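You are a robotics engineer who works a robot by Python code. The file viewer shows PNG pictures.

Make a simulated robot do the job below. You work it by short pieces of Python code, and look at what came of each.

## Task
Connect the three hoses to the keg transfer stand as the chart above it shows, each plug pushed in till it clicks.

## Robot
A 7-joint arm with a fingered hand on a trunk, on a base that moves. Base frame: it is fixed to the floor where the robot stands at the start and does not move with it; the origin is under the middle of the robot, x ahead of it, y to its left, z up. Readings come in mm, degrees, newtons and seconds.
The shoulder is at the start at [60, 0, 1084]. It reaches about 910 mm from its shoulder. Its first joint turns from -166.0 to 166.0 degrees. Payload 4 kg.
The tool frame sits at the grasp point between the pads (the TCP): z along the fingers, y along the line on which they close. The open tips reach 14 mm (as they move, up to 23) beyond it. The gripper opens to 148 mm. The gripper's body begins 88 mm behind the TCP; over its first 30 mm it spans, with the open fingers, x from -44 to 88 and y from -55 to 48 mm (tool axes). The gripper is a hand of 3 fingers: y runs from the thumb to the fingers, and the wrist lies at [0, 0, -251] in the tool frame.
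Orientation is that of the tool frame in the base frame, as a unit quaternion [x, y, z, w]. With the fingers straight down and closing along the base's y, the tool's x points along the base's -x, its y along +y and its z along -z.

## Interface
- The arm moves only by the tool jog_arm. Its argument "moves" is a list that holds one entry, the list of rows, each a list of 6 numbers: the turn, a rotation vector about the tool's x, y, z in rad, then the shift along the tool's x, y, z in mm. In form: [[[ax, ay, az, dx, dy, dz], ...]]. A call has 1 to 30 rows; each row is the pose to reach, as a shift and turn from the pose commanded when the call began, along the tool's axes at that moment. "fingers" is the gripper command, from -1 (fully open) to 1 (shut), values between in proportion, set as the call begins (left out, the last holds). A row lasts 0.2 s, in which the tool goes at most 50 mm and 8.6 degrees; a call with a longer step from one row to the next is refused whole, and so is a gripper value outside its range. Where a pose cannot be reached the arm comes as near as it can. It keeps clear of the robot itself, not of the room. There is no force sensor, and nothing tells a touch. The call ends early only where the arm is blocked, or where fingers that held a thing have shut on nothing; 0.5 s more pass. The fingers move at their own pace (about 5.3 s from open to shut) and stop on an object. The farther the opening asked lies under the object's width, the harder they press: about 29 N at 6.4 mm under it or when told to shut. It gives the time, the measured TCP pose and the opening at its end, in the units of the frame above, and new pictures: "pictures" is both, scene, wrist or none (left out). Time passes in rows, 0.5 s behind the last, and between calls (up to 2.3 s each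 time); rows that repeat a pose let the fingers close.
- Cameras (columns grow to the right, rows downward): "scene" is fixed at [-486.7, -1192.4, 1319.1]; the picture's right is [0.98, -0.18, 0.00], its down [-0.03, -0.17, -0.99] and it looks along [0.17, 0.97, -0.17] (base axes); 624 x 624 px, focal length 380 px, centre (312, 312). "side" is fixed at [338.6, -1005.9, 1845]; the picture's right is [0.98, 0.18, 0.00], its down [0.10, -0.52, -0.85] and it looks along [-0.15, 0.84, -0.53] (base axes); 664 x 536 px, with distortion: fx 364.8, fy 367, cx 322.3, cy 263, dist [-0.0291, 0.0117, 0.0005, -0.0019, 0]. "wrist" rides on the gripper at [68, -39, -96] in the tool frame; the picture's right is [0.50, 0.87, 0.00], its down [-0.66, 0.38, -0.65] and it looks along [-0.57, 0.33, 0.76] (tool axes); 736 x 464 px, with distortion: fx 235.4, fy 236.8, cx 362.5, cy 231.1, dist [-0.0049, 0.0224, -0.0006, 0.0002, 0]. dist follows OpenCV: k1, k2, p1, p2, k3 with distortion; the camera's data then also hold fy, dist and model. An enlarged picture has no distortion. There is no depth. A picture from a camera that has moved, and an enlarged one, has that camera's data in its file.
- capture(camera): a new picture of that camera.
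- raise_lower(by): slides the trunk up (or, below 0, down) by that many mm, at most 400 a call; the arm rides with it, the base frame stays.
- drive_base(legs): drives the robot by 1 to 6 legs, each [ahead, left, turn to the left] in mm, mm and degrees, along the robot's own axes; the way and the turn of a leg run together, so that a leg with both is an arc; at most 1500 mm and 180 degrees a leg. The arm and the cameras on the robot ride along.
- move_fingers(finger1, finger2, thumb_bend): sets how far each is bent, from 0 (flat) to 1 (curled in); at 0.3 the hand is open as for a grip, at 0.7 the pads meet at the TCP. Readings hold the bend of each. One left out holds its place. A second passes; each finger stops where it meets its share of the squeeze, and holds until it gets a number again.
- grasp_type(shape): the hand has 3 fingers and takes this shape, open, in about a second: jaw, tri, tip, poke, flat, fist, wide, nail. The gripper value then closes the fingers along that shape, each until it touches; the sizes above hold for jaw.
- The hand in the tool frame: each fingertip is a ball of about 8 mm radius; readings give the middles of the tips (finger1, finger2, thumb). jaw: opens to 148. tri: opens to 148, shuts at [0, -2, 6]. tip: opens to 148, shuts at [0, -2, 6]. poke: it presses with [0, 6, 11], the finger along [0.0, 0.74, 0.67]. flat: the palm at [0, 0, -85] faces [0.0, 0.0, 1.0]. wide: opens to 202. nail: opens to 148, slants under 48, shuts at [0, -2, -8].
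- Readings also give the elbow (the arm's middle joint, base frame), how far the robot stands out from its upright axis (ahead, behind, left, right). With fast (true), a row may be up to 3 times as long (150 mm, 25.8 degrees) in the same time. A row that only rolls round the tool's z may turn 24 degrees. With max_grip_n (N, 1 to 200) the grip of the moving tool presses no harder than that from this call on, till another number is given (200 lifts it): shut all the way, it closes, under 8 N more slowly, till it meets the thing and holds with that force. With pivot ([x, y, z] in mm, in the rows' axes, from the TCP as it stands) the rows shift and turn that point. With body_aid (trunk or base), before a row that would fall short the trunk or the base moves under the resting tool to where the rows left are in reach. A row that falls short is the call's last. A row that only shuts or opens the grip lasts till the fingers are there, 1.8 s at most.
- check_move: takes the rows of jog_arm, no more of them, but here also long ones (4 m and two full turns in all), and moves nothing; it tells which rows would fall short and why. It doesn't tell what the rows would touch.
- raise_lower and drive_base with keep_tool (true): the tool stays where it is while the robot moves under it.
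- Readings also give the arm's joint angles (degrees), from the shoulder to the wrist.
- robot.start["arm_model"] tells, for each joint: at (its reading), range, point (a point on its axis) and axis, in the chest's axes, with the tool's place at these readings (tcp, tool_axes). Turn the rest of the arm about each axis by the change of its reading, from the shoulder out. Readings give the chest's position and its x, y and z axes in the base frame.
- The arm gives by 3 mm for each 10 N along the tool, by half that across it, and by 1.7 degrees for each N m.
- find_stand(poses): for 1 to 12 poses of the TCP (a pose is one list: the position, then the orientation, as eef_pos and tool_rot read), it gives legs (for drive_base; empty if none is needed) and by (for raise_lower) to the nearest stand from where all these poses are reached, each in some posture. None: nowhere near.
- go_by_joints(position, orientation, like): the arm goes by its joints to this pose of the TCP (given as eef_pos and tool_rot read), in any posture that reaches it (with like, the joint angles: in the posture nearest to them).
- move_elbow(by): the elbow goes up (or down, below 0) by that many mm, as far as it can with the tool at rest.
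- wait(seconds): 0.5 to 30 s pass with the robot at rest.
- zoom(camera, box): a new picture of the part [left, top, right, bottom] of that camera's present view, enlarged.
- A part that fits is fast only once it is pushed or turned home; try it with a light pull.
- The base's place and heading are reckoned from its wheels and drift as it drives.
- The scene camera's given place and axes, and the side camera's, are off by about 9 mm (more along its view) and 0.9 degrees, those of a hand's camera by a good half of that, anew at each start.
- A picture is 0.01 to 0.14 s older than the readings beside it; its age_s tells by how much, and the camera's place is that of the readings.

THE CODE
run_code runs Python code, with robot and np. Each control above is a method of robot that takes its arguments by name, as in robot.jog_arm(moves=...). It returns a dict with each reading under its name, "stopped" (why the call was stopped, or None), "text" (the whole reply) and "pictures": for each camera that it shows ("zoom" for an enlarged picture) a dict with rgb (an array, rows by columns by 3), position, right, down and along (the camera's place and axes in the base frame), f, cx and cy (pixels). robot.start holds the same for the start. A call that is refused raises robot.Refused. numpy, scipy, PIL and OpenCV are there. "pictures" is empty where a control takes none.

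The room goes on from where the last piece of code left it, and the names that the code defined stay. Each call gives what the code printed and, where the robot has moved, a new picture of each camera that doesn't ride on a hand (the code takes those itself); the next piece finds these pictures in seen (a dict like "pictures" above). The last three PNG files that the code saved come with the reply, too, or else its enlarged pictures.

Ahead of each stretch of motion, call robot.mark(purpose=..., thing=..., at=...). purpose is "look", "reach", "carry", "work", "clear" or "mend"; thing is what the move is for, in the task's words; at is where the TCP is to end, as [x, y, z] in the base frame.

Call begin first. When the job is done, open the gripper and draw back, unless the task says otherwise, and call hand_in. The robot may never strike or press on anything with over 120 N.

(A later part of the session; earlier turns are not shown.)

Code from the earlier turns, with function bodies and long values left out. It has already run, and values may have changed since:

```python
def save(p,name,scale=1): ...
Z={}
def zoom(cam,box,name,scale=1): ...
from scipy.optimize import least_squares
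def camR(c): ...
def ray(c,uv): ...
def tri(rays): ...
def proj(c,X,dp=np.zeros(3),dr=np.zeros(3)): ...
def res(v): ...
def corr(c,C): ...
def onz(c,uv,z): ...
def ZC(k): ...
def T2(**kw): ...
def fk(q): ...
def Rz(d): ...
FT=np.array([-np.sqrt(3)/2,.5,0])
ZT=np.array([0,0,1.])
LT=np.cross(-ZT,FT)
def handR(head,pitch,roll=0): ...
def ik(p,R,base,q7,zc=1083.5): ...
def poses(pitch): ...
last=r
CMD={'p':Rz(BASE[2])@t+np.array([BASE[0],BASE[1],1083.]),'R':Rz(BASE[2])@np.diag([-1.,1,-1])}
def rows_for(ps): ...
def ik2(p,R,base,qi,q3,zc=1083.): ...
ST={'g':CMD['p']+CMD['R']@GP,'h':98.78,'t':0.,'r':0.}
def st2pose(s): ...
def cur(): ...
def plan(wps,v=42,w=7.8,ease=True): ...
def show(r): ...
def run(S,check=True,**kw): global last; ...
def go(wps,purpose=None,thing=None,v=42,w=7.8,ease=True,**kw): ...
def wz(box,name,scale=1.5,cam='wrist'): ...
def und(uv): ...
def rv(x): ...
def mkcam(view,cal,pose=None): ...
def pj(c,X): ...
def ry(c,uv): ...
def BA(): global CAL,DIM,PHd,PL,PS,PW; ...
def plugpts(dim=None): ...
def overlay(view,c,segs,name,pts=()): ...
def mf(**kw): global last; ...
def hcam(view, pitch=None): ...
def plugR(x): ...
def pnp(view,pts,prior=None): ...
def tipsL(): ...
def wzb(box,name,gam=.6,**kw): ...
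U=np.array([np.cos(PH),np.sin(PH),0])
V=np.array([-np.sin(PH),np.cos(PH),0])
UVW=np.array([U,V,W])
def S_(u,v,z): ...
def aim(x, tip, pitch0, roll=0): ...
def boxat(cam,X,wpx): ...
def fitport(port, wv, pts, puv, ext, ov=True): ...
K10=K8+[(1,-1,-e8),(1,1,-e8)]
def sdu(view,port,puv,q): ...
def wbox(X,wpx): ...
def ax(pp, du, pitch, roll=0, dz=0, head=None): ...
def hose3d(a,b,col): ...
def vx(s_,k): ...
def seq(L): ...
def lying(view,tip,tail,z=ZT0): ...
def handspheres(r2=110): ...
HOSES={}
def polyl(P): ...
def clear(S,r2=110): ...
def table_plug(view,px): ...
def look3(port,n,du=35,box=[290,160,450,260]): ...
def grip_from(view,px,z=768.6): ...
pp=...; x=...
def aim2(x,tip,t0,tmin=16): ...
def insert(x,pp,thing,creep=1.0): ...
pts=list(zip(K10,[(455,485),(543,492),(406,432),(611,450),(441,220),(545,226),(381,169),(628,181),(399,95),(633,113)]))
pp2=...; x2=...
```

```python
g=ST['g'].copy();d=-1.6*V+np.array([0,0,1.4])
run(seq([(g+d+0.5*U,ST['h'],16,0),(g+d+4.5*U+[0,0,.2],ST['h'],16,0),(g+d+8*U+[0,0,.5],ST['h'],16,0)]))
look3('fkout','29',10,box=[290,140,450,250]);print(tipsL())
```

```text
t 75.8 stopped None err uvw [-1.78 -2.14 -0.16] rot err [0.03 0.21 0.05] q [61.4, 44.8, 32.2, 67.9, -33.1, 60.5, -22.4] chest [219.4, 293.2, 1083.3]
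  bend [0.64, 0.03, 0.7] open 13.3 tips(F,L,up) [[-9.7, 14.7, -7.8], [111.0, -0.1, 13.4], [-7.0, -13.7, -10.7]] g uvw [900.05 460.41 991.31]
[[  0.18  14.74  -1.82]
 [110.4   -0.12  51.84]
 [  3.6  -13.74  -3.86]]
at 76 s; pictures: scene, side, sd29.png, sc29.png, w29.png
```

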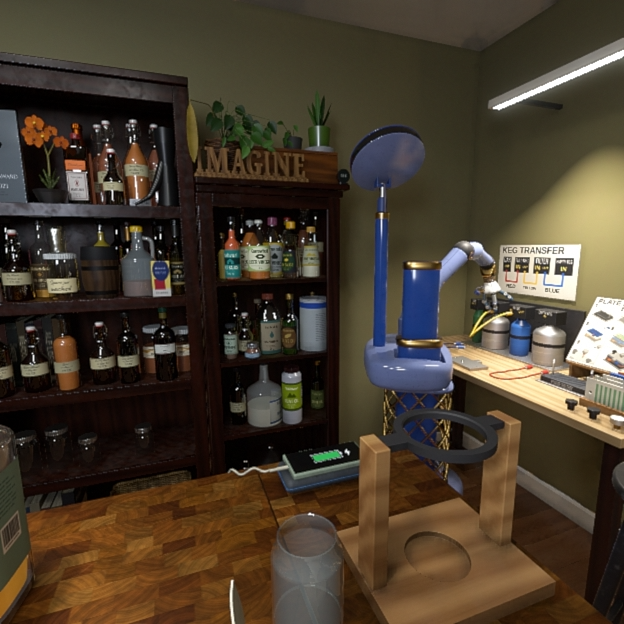

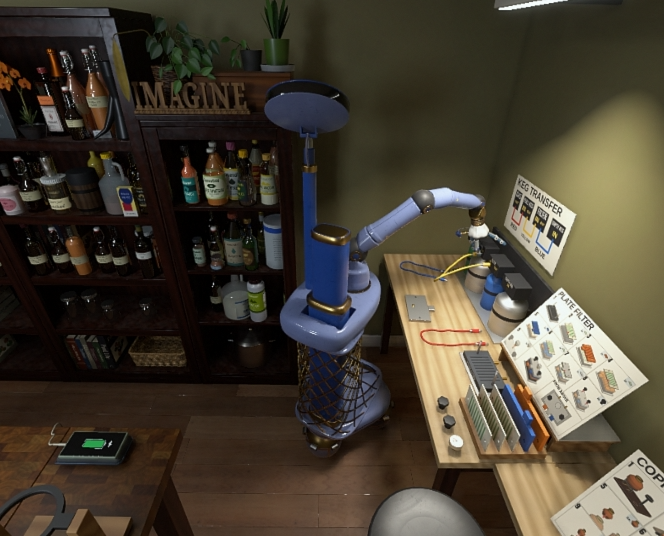

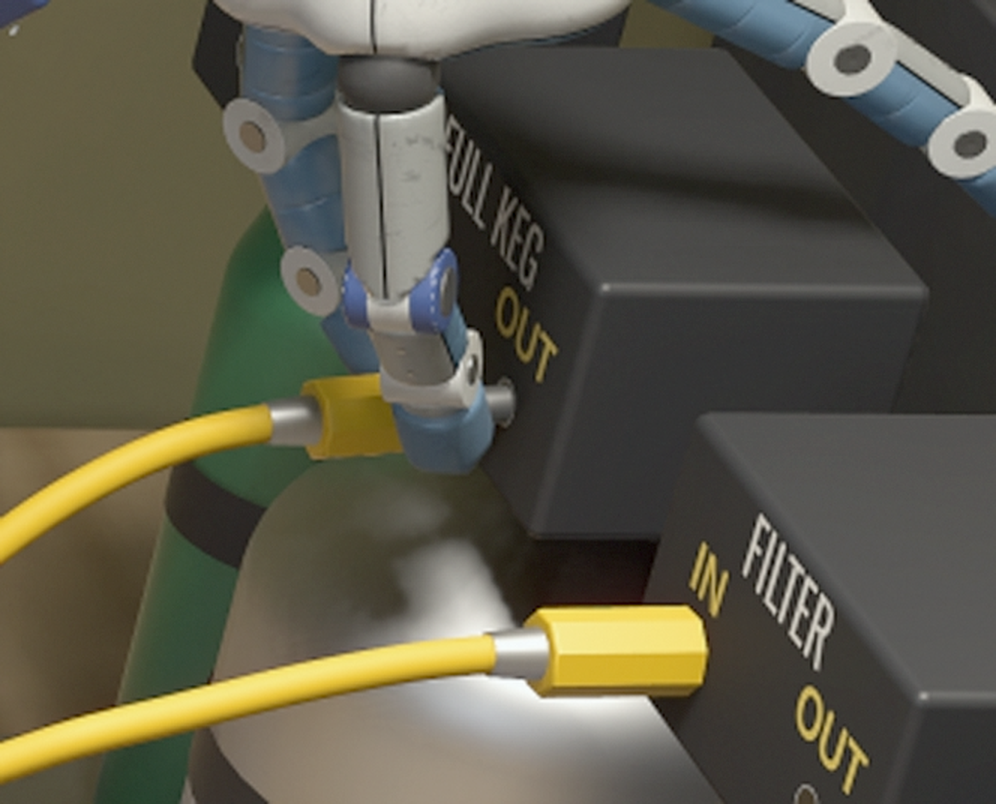

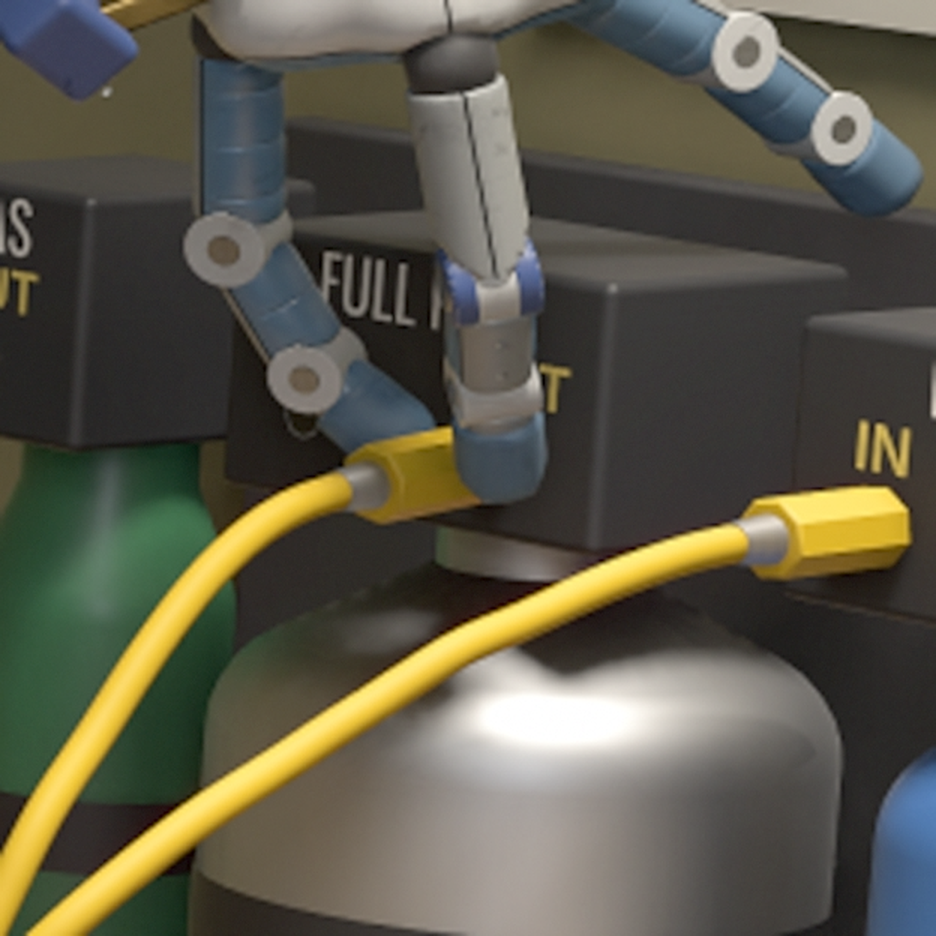

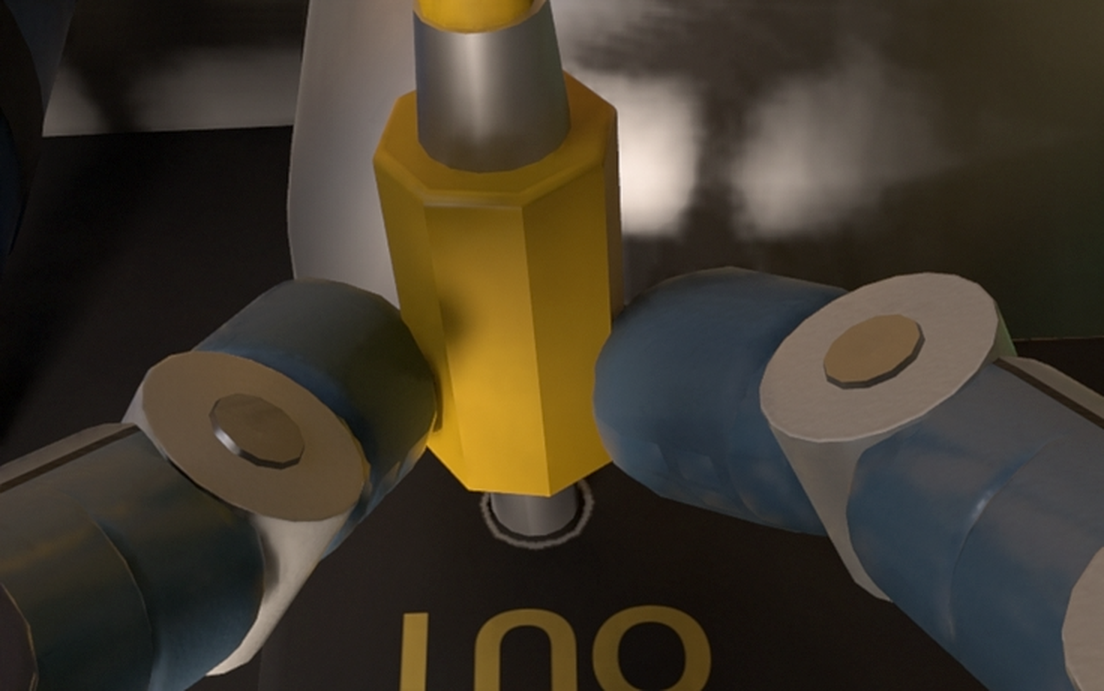

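```python
pts=list(zip(K10,[(468,491),(549,496),(426,446),(612,461),(424,206),(524,208),(373,159),(603,162),(397,98),(615,109)]))
x2,pp2=fitport('fkout','w29',pts,(537.5,504),[('sd29',(504,402),[(1.5,(271,424))]),('sc29',(508,454),[(0,(340,492))])])
print(UVW@(ST['g']+Rz(ST['h'])@x2[:3]-pp2));print((tipsL()-x2[:3])@plugR(x2)+[21,0,0])
```

```text
plug [-7.32  0.33 -9.5   5.42  5.79  9.59] cost 6.5 rot [-0.02  0.09  0.1 ]
tip-port uvw [ 7.64 -0.27  0.49] yaw err 1.0 port offset uvw [ 1.37 -1.9   0.7 ]
[ 0.01 -0.07  0.03  0.38 -0.7  -0.35  1.07 -0.69  0.06 -1.08 -0.38 -0.32 -0.25 -0.47  0.35  1.48 -1.03  1.28  0.73 -0.07  0.15 -0.15  0.76 -0.89  0.35 -0.05
  0.23  0.24  0.67  0.05 -1.07  0.29]
[-28.67  -0.9   -3.19]
[[ 30.55  14.57   4.39]
 [143.75  -3.21  50.44]
 [ 31.06 -14.05   7.09]]
at 76 s; pictures: none, as the robot has not moved
```

```python
POFF=-0.3*U-2.25*V+np.array([0,0,1.0])
robot.mark(purpose='work',thing='push yellow plug into FULL KEG OUT',at=[float(a) for a in (PW['fkout']-50*U).round()])
mf(finger1=0.59,thumb_bend=0.59)
wzb(boxat('side',PW['fkout']-10*U,34),'sd30',cam='side',gam=.7)
wzb(boxat('side',S_(800,420,900),80),'sdh',cam='side',gam=.8)
w=robot.capture(camera='wrist')['pictures']['wrist'];save(w,'w.png',1.5)
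```

```text
t 77.2 stopped None err uvw [-0.41 -2.46  0.04] rot err [-0.01 -0.15  0.16] q [61.4, 44.8, 32.1, 68.0, -33.1, 60.3, -22.3] chest [219.7, 293.2, 1083.3]
  bend [0.59, 0.03, 0.59] open 33.8 tips(F,L,up) [[-13.7, 24.8, -6.0], [111.0, -0.1, 13.4], [-14.2, -24.5, -6.1]] g uvw [900.05 460.41 991.31]
at 77 s; pictures: scene, side, sd30.png, sdh.png, w.png
```

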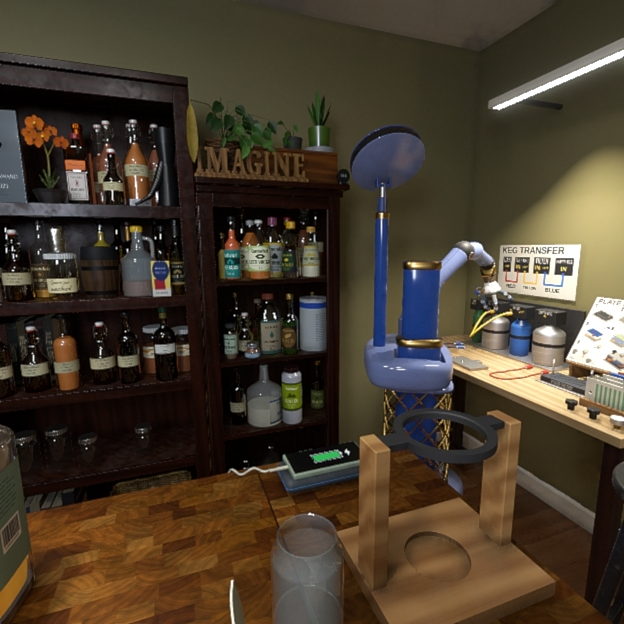

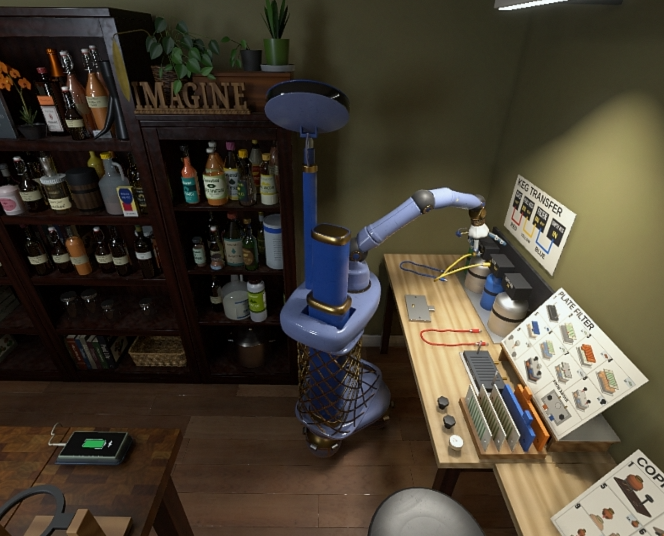

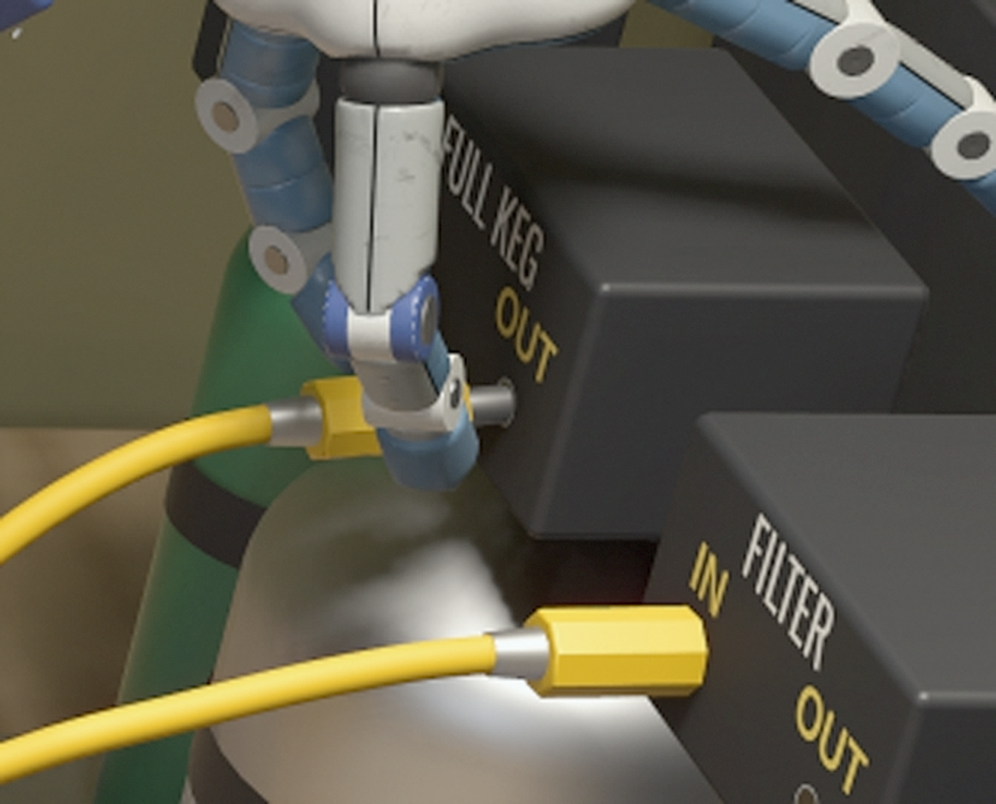

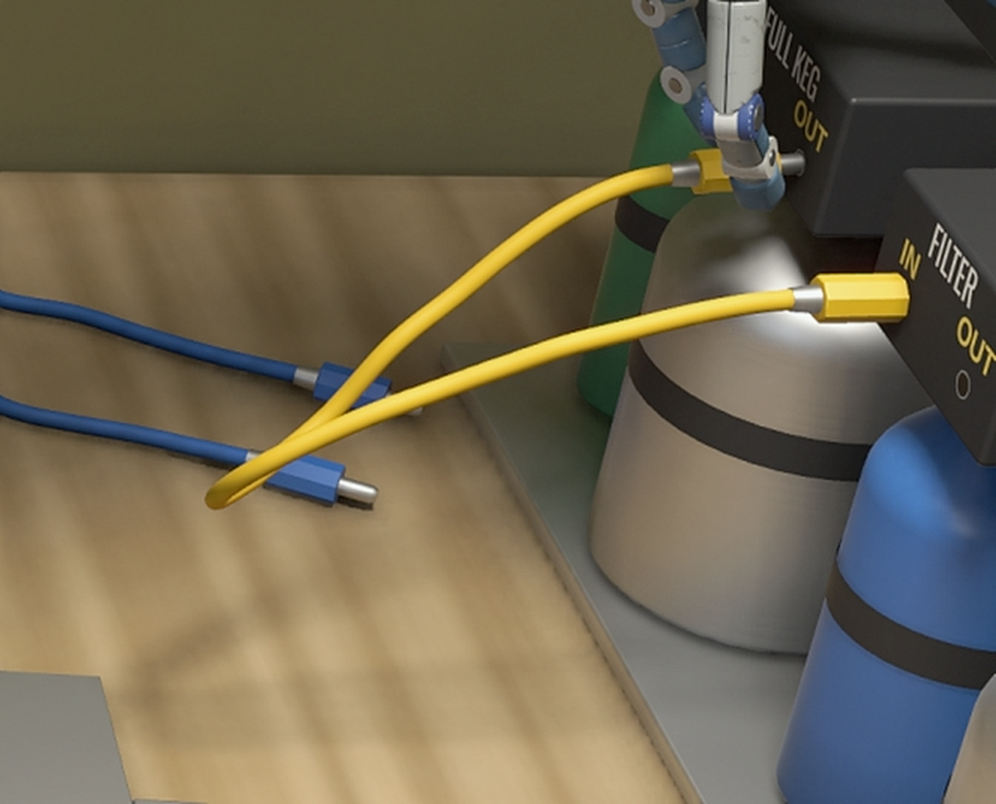

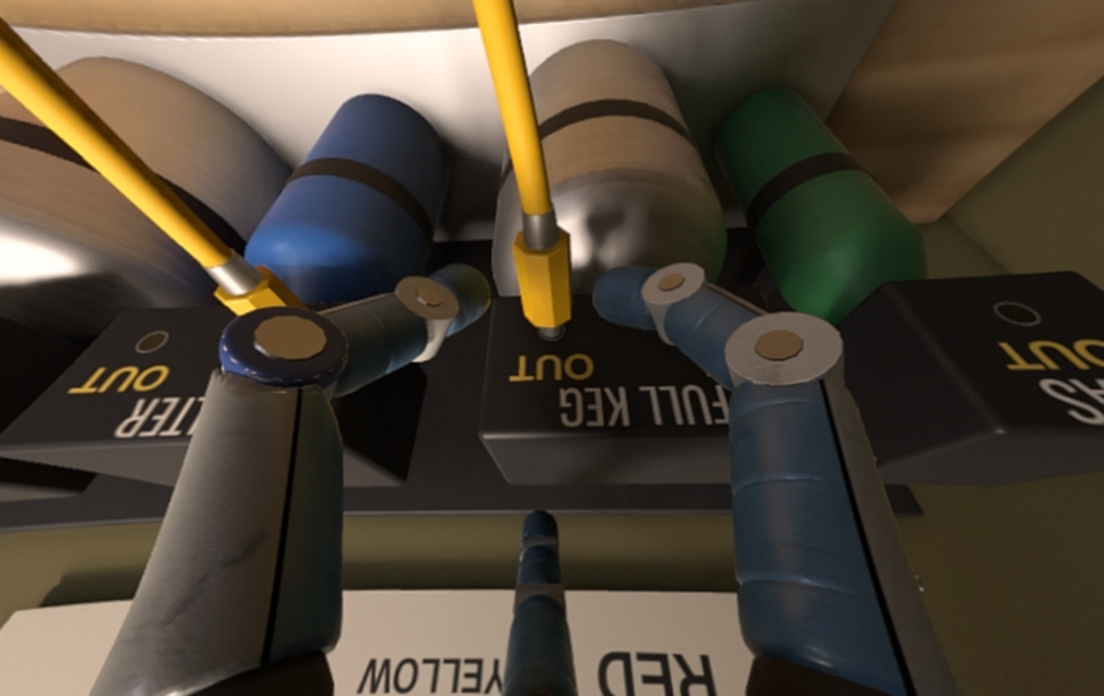

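```python
wzb(boxat('scene',S_(800,420,900),70),'sch',cam='scene',gam=.8)
def trace(va,pa,vb,pb):
    # pa: points along the hose in view a; pb: polyline in view b, same direction
    ca=mkcam(va,CAL,(CMD['p'],CMD['R']));cb=mkcam(vb,CAL,(CMD['p'],CMD['R']));B=np.concatenate([np.linspace(a,b,30) for a,b in zip(pb,pb[1:])]);out=[]
    for p in pa:
        best=min((tri([ry(ca,p),ry(cb,q)]) for q in B),key=lambda t:t[1][0]);out.append(np.r_[UVW@best[0],best[1][0]])
    return np.array(out)
```

```text
at 77 s; pictures: sch.png
```

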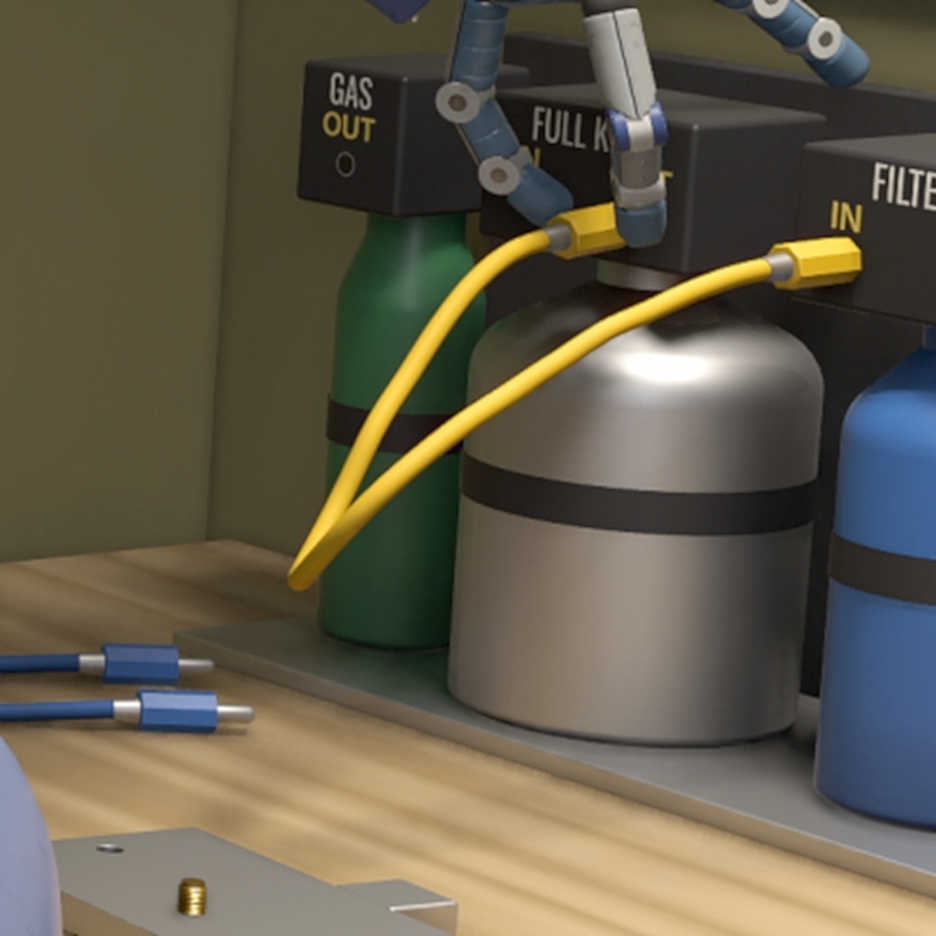

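```python
A=trace('sdh',[(670,175),(620,186),(560,215),(500,260),(445,305),(395,343),(345,400),(290,445),(240,490),(215,500)],'sch',[(548,239),(510,252),(470,287),(425,350),(380,417),(345,490),(310,545),(297,582)])
B=trace('sdh',[(793,299),(720,305),(640,326),(560,345),(480,368),(400,403),(320,437),(250,470),(218,493)],'sch',[(770,268),(720,279),(660,305),(605,330),(530,378),(450,435),(385,487),(335,540),(299,582)])
print(A,B)
_hs=handspheres
def handspheres(r2=110):
    L=list(_hs(r2));L=[l for l in L if not(l[2]==-125)]+[np.r_[0,0,-118,35]]
    for ang in(0,120,-120): L.append(np.r_[(np.cos(np.radians(ang))*FT+np.sin(np.radians(ang))*LT)*31-104*ZT,18])
    for s in(.5,.65,.8): L.append(np.r_[-FT*82*s-108*ZT,6])
    return np.array(L)
HOSES['ya']=polyl(A[:,:3]);HOSES['yb']=polyl(B[:,:3])
pp=PW['fkout']+POFF
for pt in(84,78,72):
  for roll in(20,30,40):
    print(pt,roll,end=' ');clear(np.r_[plan([ax(pp,-46,50,roll*.7,-3),ax(pp,-48,pt,roll,-3)]),seq([ax(pp,-40,pt,roll)])],30)
```

```text
[[ 917.36  562.8   921.16    0.01]
 [ 849.05  456.73  977.09    0.03]
 [ 812.31  420.33  985.16    0.  ]
 [ 766.33  357.41 1002.77    0.02]
 [ 787.66  446.88  928.18    0.  ]
 [ 766.41  434.84  918.04    0.08]
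 [ 752.58  436.72  889.96    0.06]
 [ 731.28  428.19  874.22    0.06]
 [ 707.33  407.61  866.68    0.24]
 [ 692.72  391.98  872.15    0.03]] [[881.21 365.1  982.45   0.06]
 [856.37 368.07 977.66   0.02]
 [825.17 360.59 972.85   0.  ]
 [798.15 362.36 963.1    0.03]
 [853.58 553.78 831.21   0.01]
 [791.43 477.57 862.45   0.  ]
 [717.87 366.09 918.86   0.01]
 [684.33 340.45 920.72   0.  ]
 [644.37 260.32 964.37   0.  ]]
84 20 12 rows; clearance {'heads': (-10, 0), 'kegs': (23, 11), 'ya': (-7, 6), 'yb': (6, 10)}
84 30 12 rows; clearance {'heads': (-10, 0), 'kegs': (20, 11), 'ya': (-6, 5), 'yb': (5, 9)}
84 40 13 rows; clearance {'heads': (-10, 0), 'kegs': (18, 12), 'ya': (-8, 6), 'yb': (7, 9)}
78 20 11 rows; clearance {'heads': (-10, 0), 'kegs': (24, 10), 'ya': (-7, 5), 'yb': (9, 9)}
78 30 12 rows; clearance {'heads': (-10, 0), 'kegs': (21, 11), 'ya': (-8, 6), 'yb': (6, 10)}
78 40 12 rows; clearance {'heads': (-10, 0), 'kegs': (19, 11), 'ya': (-7, 6), 'yb': (7, 9)}
72 20 11 rows; clearance {'heads': (-10, 0), 'kegs': (25, 10), 'ya': (-8, 6), 'yb': (14, 9)}
72 30 11 rows; clearance {'heads': (-10, 0), 'kegs': (22, 10), 'ya': (-7, 6), 'yb': (8, 9)}
72 40 12 rows; clearance {'heads': (-10, 0), 'kegs': (20, 11), 'ya': (-9, 6), 'yb': (7, 10)}
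at 77 s; pictures: none, as the robot has not moved
```

```python
Z['wfull']=dict(w)
A2=trace('wfull',[und(p) for p in[(538,210),(528,160),(515,100),(505,50),(494,2)]],'sdh',[(670,175),(620,186),(560,215),(500,260),(445,305),(395,343),(345,400)]);print(A2)
B2=trace('wfull',[und(p) for p in[(215,255),(150,195),(75,122),(2,50)]],'sdh',[(793,299),(720,305),(640,326),(560,345),(480,368),(400,403)]);print(B2)
def onv(view,q,v):
    a,d=ry(mkcam(view,CAL),q);return UVW@(a+d*(v-a@V)/(d@V))
A=np.r_[A2[:,:3],[onv('sdh',q,v) for q,v in[((445,305),452),((395,343),446),((345,400),440),((290,445),430),((240,490),412),((215,500),392)]]]
B=np.array([onv('sdh',q,v) for q,v in[((793,299),364),((640,326),364),((560,345),364),((480,368),364),((400,403),362),((320,437),362),((250,470),368),((215,500),392)]]);print(A,B)
HOSES['ya']=polyl(A);HOSES['yb']=polyl(B)
for pt in(84,76):
  for roll in(5,12,20):
    print(pt,roll,end=' ');clear(np.r_[plan([ax(pp,-46,50,roll*.7,2),ax(pp,-48,pt,roll,-3)]),seq([ax(pp,-40,pt,roll,-3)])])
```

```text
[[870.26 461.   980.32   1.07]
 [859.01 459.36 977.97   0.12]
 [846.78 457.61 974.76   0.13]
 [839.07 456.33 970.91   0.07]
 [832.61 454.96 968.03   0.09]]
[[879.07 362.7  983.72   0.05]
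 [860.73 362.04 982.24   0.11]
 [846.23 361.14 979.64   0.08]
 [836.38 360.38 976.86   0.09]]
[[870.26 461.   980.32]
 [859.01 459.36 977.97]
 [846.78 457.61 974.76]
 [839.07 456.33 970.91]
 [832.61 454.96 968.03]
 [789.81 452.   925.04]
 [771.04 446.   910.96]
 [753.86 440.   887.91]
 [732.02 430.   872.97]
 [709.15 412.   863.46]
 [692.71 392.   872.17]] [[880.69 364.   983.06]
 [826.78 364.   970.74]
 [798.87 364.   962.11]
 [771.16 364.   951.67]
 [743.45 362.   937.09]
 [716.26 362.   921.54]
 [694.77 368.   902.33]
 [692.71 392.   872.17]]
84 5 12 rows; clearance {'heads': (10, 0), 'kegs': (18, 11), 'ya': (3, 11), 'yb': (35, 7)}
84 12 12 rows; clearance {'heads': (9, 0), 'kegs': (20, 11), 'ya': (4, 7), 'yb': (35, 6)}
84 20 12 rows; clearance {'heads': (9, 0), 'kegs': (21, 11), 'ya': (3, 5), 'yb': (36, 5)}
76 5 11 rows; clearance {'heads': (9, 0), 'kegs': (19, 10), 'ya': (4, 5), 'yb': (35, 7)}
76 12 11 rows; clearance {'heads': (9, 0), 'kegs': (21, 10), 'ya': (4, 7), 'yb': (35, 6)}
76 20 11 rows; clearance {'heads': (9, 0), 'kegs': (23, 10), 'ya': (3, 6), 'yb': (35, 5)}
at 77 s; pictures: none, as the robot has not moved
```

```python
PT,RL=82,6
go([ax(pp-2*V,-42,48,RL*.7,2),ax(pp-1.5*V,-48,PT,RL,-4)],'work','push yellow plug into FULL KEG OUT',fingers=0.68)
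wzb(boxat('side',PW['fkout']-40*U,50),'sd31a',cam='side',gam=.7)
run(seq([ax(pp+dv*V,d,PT,RL,dz) for d,dv,dz in[(-47.5,-1.5,-4),(-47,-1.2,-3.5),(-46.5,-.8,-3),(-46,-.4,-2),(-45.5,0,-.5)]]),fingers=1)
wzb([285,150,445,265],'w31',gam=.8);wzb(boxat('side',PW['fkout']-10*U,34),'sd31',cam='side',gam=.7)
```

```text
t 80.0 stopped None err uvw [ 0.23 -1.74 -0.03] rot err [-0.04  0.08  0.42] q [44.3, 39.6, 10.1, 126.6, -156.0, 71.3, 114.3] chest [219.2, 292.7, 1083.1]
  bend [0.64, 0.6, 0.62] open 33.4 tips(F,L,up) [[-10.6, 17.3, -4.9], [26.2, -1.3, -4.9], [-11.5, -19.2, -4.5]] g uvw [870.47 461.33 972.04]
t 82.7 stopped None err uvw [-2.79 -1.43 -0.33] rot err [-0.06 -0.03  0.22] q [44.2, 39.1, 10.1, 126.3, -155.6, 70.7, 114.0] chest [219.0, 292.7, 1083.1]
  bend [0.68, 0.69, 0.69] open 4.4 tips(F,L,up) [[-5.7, 10.2, -7.0], [10.4, 0.6, -4.1], [-4.7, -9.6, -5.2]] g uvw [872.97 462.83 975.54]
at 83 s; pictures: scene, side, sd31a.png, w31.png, sd31.png
```

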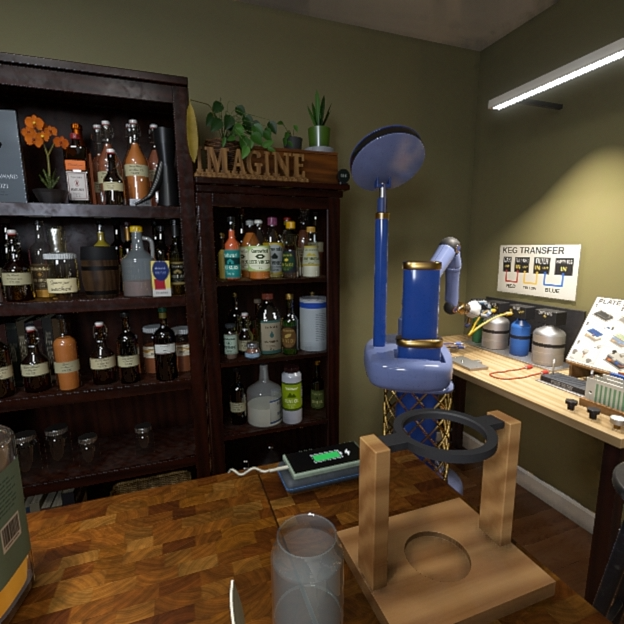

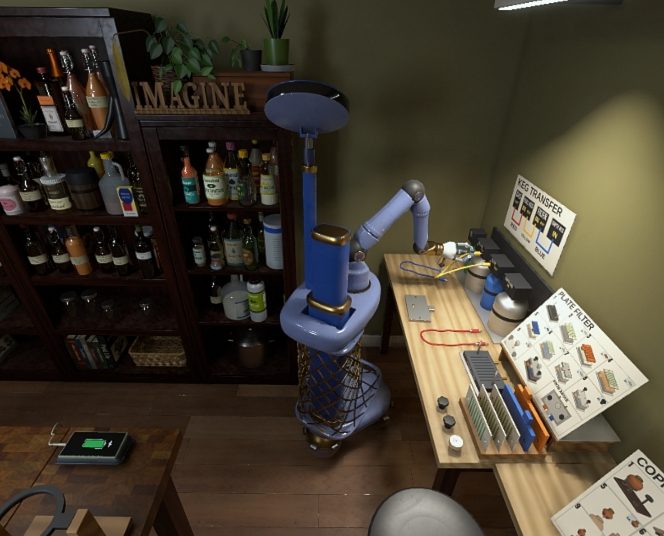

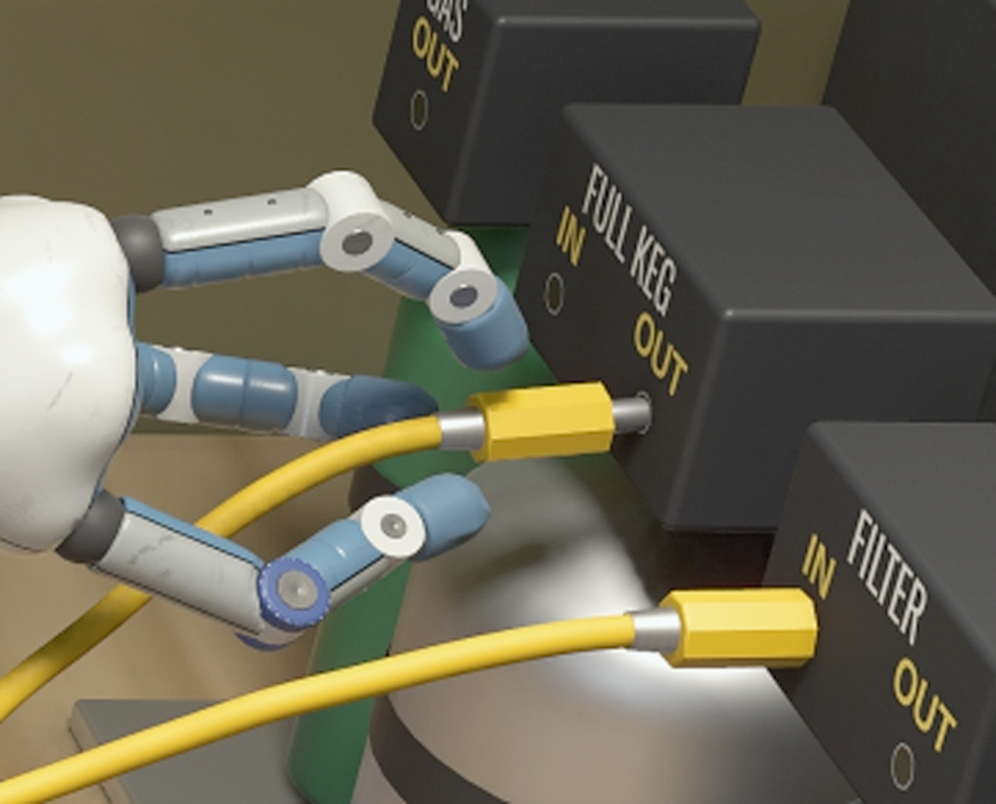

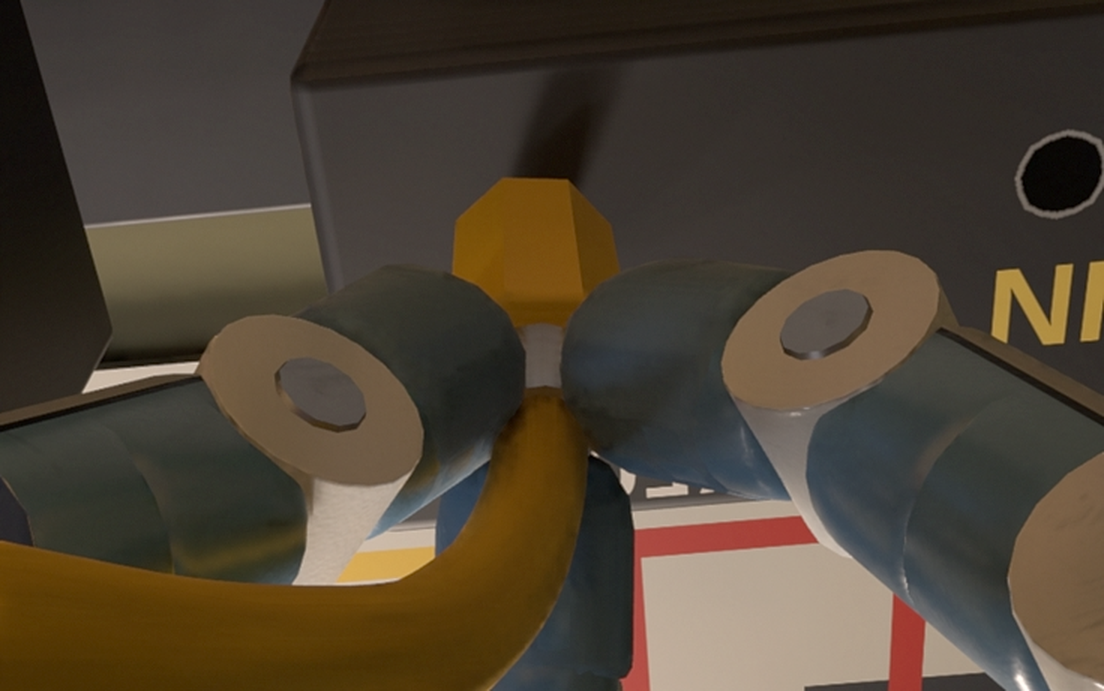

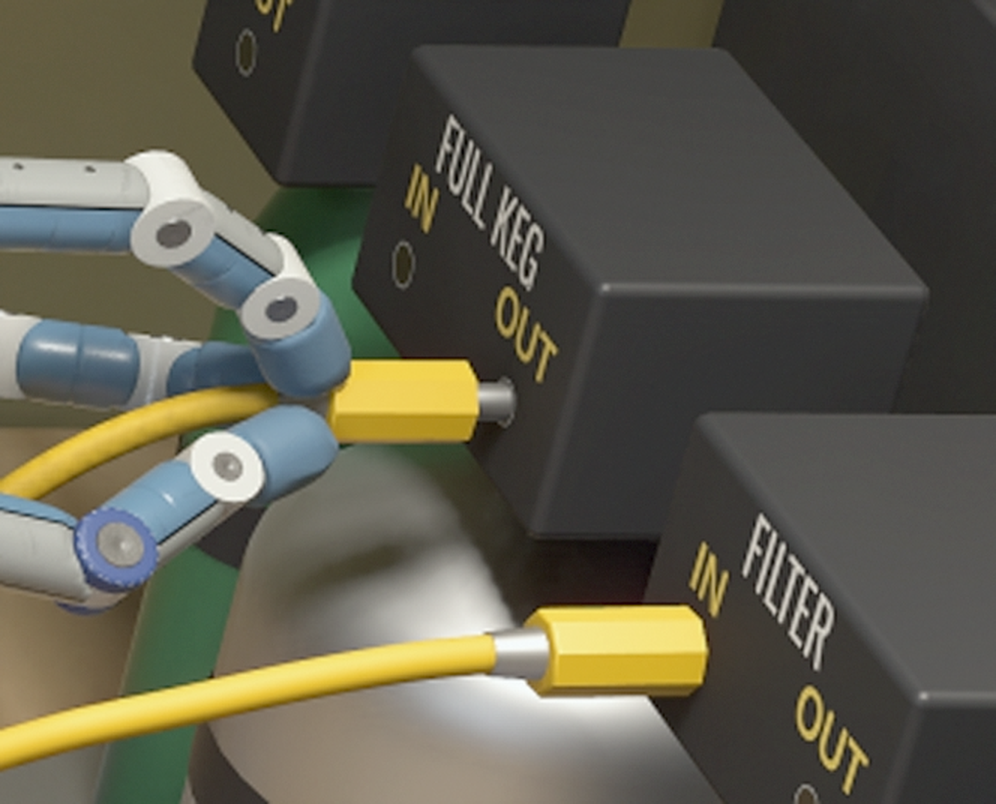

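```python
def push(port,pp,col,n,frm=-45):
    robot.mark(purpose='work',thing='push %s plug home'%col,at=[float(a) for a in (pp-31*U).round()])
    run(seq([ax(pp,d,PT,RL) for d in np.linspace(frm,-25,5)[1:]]))
    wzb(boxat('side',PW[port]-10*U,34),'sd'+n+'a',cam='side',gam=.7)
    e=(np.array(last['eef_pos'])-CMD['p'])@U
    if e<-13.3: print('not home?',e);return
    robot.mark(purpose='work',thing='light pull on %s plug'%col,at=[float(a) for a in (pp-46*U).round()])
    run(seq([ax(pp,d,PT,RL) for d in(-34,-40.5)]))
    wzb(boxat('side',PW[port]-10*U,34),'sd'+n,cam='side',gam=.7)
push('fkout',pp,'yellow','32')
wzb(boxat('side',S_(760,560,820),90),'sd32b',cam='side',gam=.8)
```

```text
t 84.0 stopped None err uvw [-12.78  -1.59   1.57] rot err [-0.13 -0.04  0.31] q [44.7, 39.8, 9.8, 124.0, -156.4, 68.9, 113.5] chest [217.2, 293.0, 1083.0]
  bend [0.68, 0.7, 0.68] open 5.5 tips(F,L,up) [[-4.5, 9.2, -5.6], [9.4, 0.8, -5.3], [-5.6, -8.7, -5.8]] g uvw [893.47 462.83 976.04]
t 84.8 stopped None err uvw [ 2.88 -3.13  0.27] rot err [-0.13 -0.36 -0.06] q [44.3, 39.7, 9.9, 124.8, -155.6, 70.3, 113.7] chest [219.5, 294.9, 1082.1]
  bend [0.68, 0.69, 0.69] open 5.0 tips(F,L,up) [[-4.5, 9.2, -5.6], [9.4, 0.8, -5.3], [-3.9, -7.7, -6.1]] g uvw [877.97 462.83 976.04]
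at 85 s; pictures: scene, side, sd32a.png, sd32.png, sd32b.png
```

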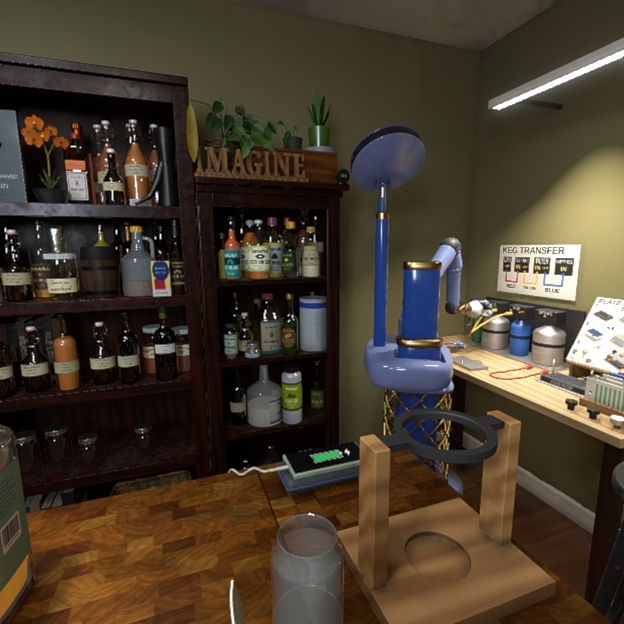

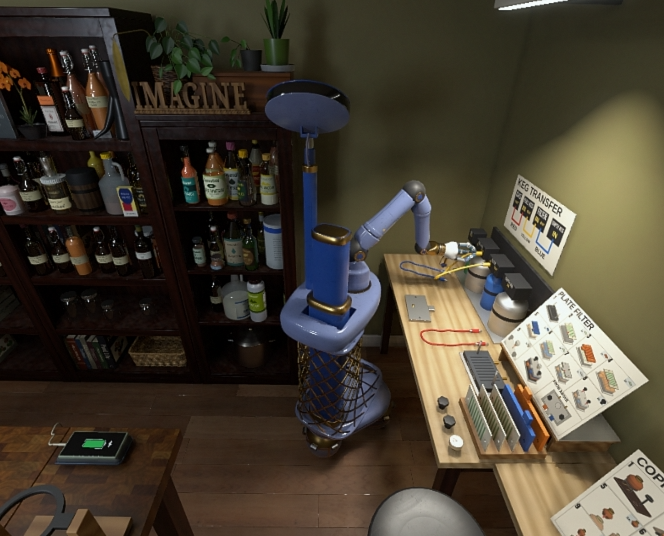

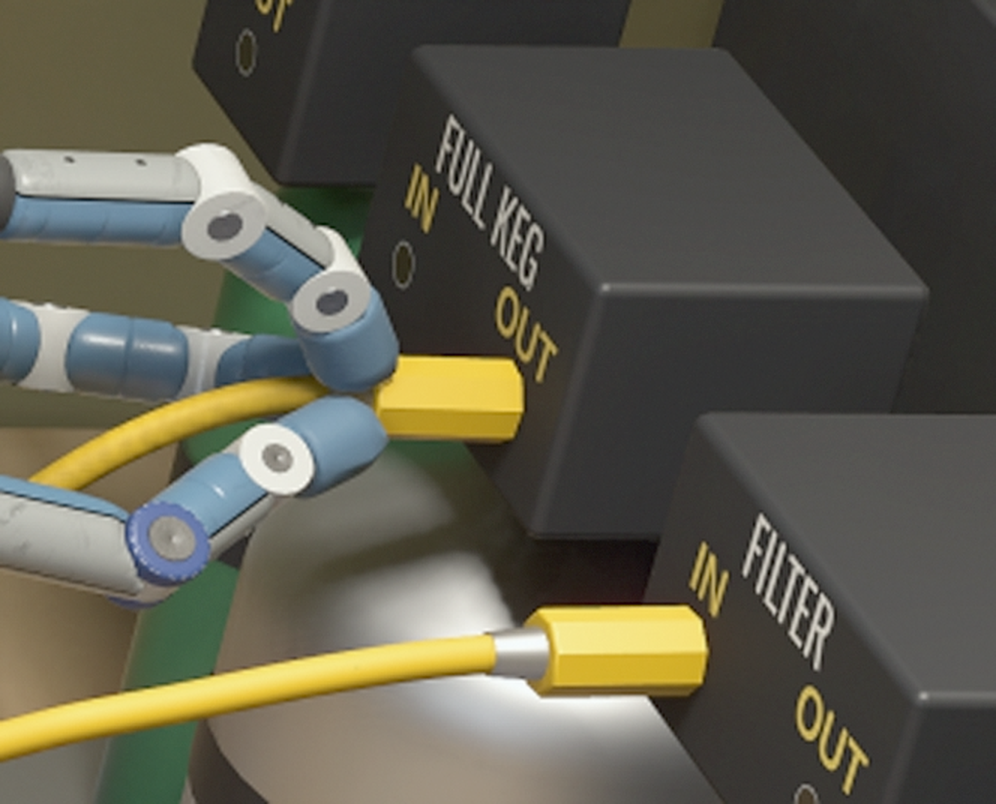

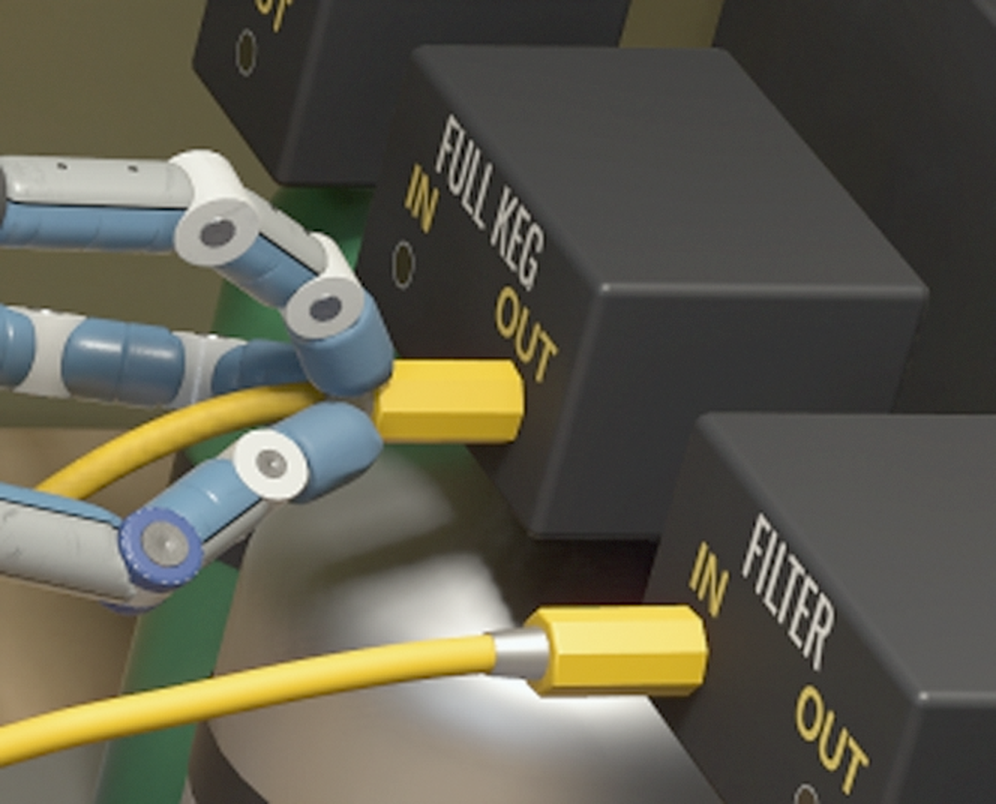

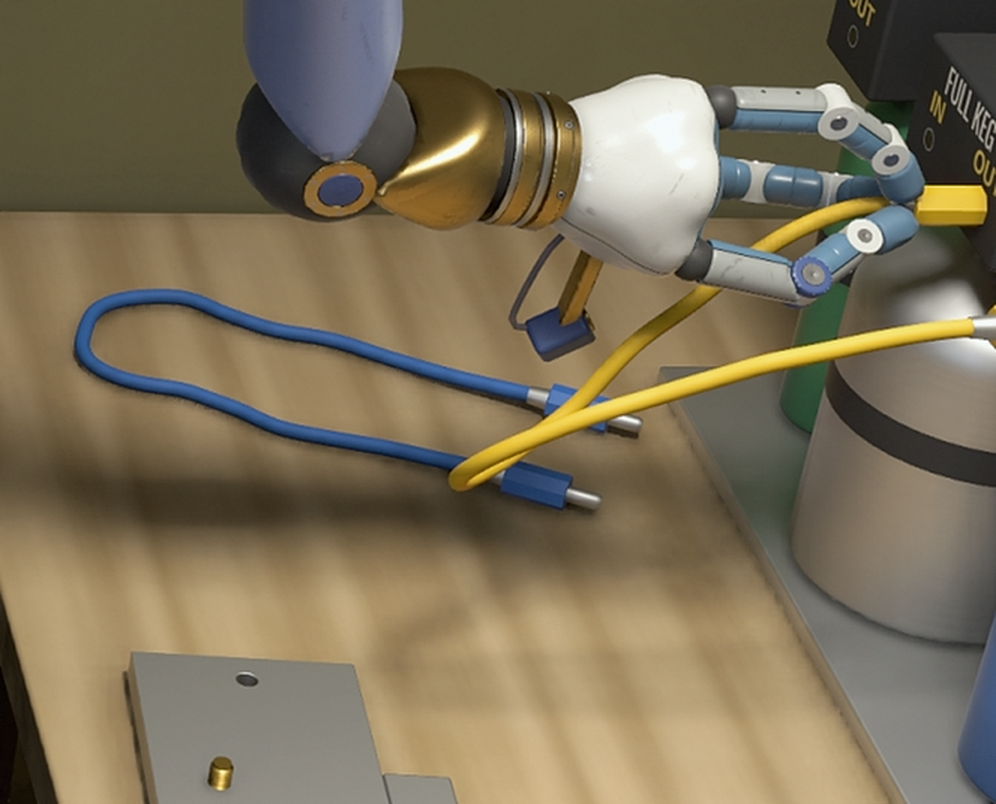

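```python
def cyl(L,x0):
    R_=[ry(mkcam(v,CAL),q) for v,q in L]
    def f(x):
        c=S_(x[0],x[1],0);return [abs(np.cross(d[:2]/np.linalg.norm(d[:2]),(c-o)[:2]))-x[2] for o,d in R_]
    return least_squares(f,x0).x
import warnings;warnings.filterwarnings('ignore')
print(cyl([('sc_ports',(66,440)),('sc_ports',(179,250)),('sd_ports',(183,490))],[955,623,30]))
print(cyl([('sc_ports',(157,490)),('sc_ports',(413,360)),('sd_ports',(194,610))],[955,494,62]))
print(cyl([('sc_ports',(415,560)),('sc_ports',(597,560)),('sd_ports',(362,770))],[955,334,40]))
print(cyl([('sc_ports',(620,630)),('sc_ports',(924,660)),('sd_red',(915,190))],[955,175,62]))
def tz(view,q,z):
    o,d=ry(mkcam(view,CAL,(CMD['p'],CMD['R'])),q);return UVW@(o+d*(z-o[2])/d[2])
RED=np.array([tz('sd_red',p,765.5) for p in[(675,327),(560,328),(410,318),(330,326),(210,311),(110,324),(76,370),(110,438),(200,483),(350,493),(460,502),(600,488),(752,485)]]);print(RED[:,:2].round().tolist())
for n,q,z in[('pf base',(547,588),765),('pf top1',(608,567),787),('pf top2',(906,571),787),('rodfoot',(775,605),787)]: print(n,tz('sd_red',q,z))
print('stud',tz('sd_by',(222,728),775),'tab',tz('sd_by',(482,720),775),tz('sd_by',(493,767),775))
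for k in('b1','b2','r1','r2'): print(k,UVW@(PL[k][:3]+Rz(np.degrees(PL[k][3]))@[21,0,0]),np.degrees(PL[k][3]))
wzb(boxat('side',S_(800,100,800),90),'sd33',cam='side',gam=.8)
```

```text
[961.11 624.43  28.72]
[964.57 498.11  65.53]
[963.71 337.54  43.89]
[962.39 176.38  66.03]
[[808.0, 163.0], [766.0, 162.0], [714.0, 167.0], [684.0, 162.0], [643.0, 169.0], [605.0, 162.0], [587.0, 138.0], [591.0, 104.0], [617.0, 82.0], [667.0, 78.0], [704.0, 74.0], [754.0, 81.0], [807.0, 83.0]]
pf base [721.14  34.48 765.  ]
pf top1 [732.83  22.22 787.  ]
pf top2 [830.48  21.59 787.  ]
rodfoot [781.77   5.78 787.  ]
stud [587.95 319.66 775.  ] tab [689.45 326.01 775.  ] [686.25 297.24 775.  ]
b1 [829.52 634.39 769.2 ] -20.566921868836904
b2 [789.62 565.94 769.08] -20.367480896647773
r1 [826.68 158.83 769.28] 9.635286650828396
r2 [826.12  79.52 769.24] 9.32864265083786
at 85 s; pictures: sd33.png
```

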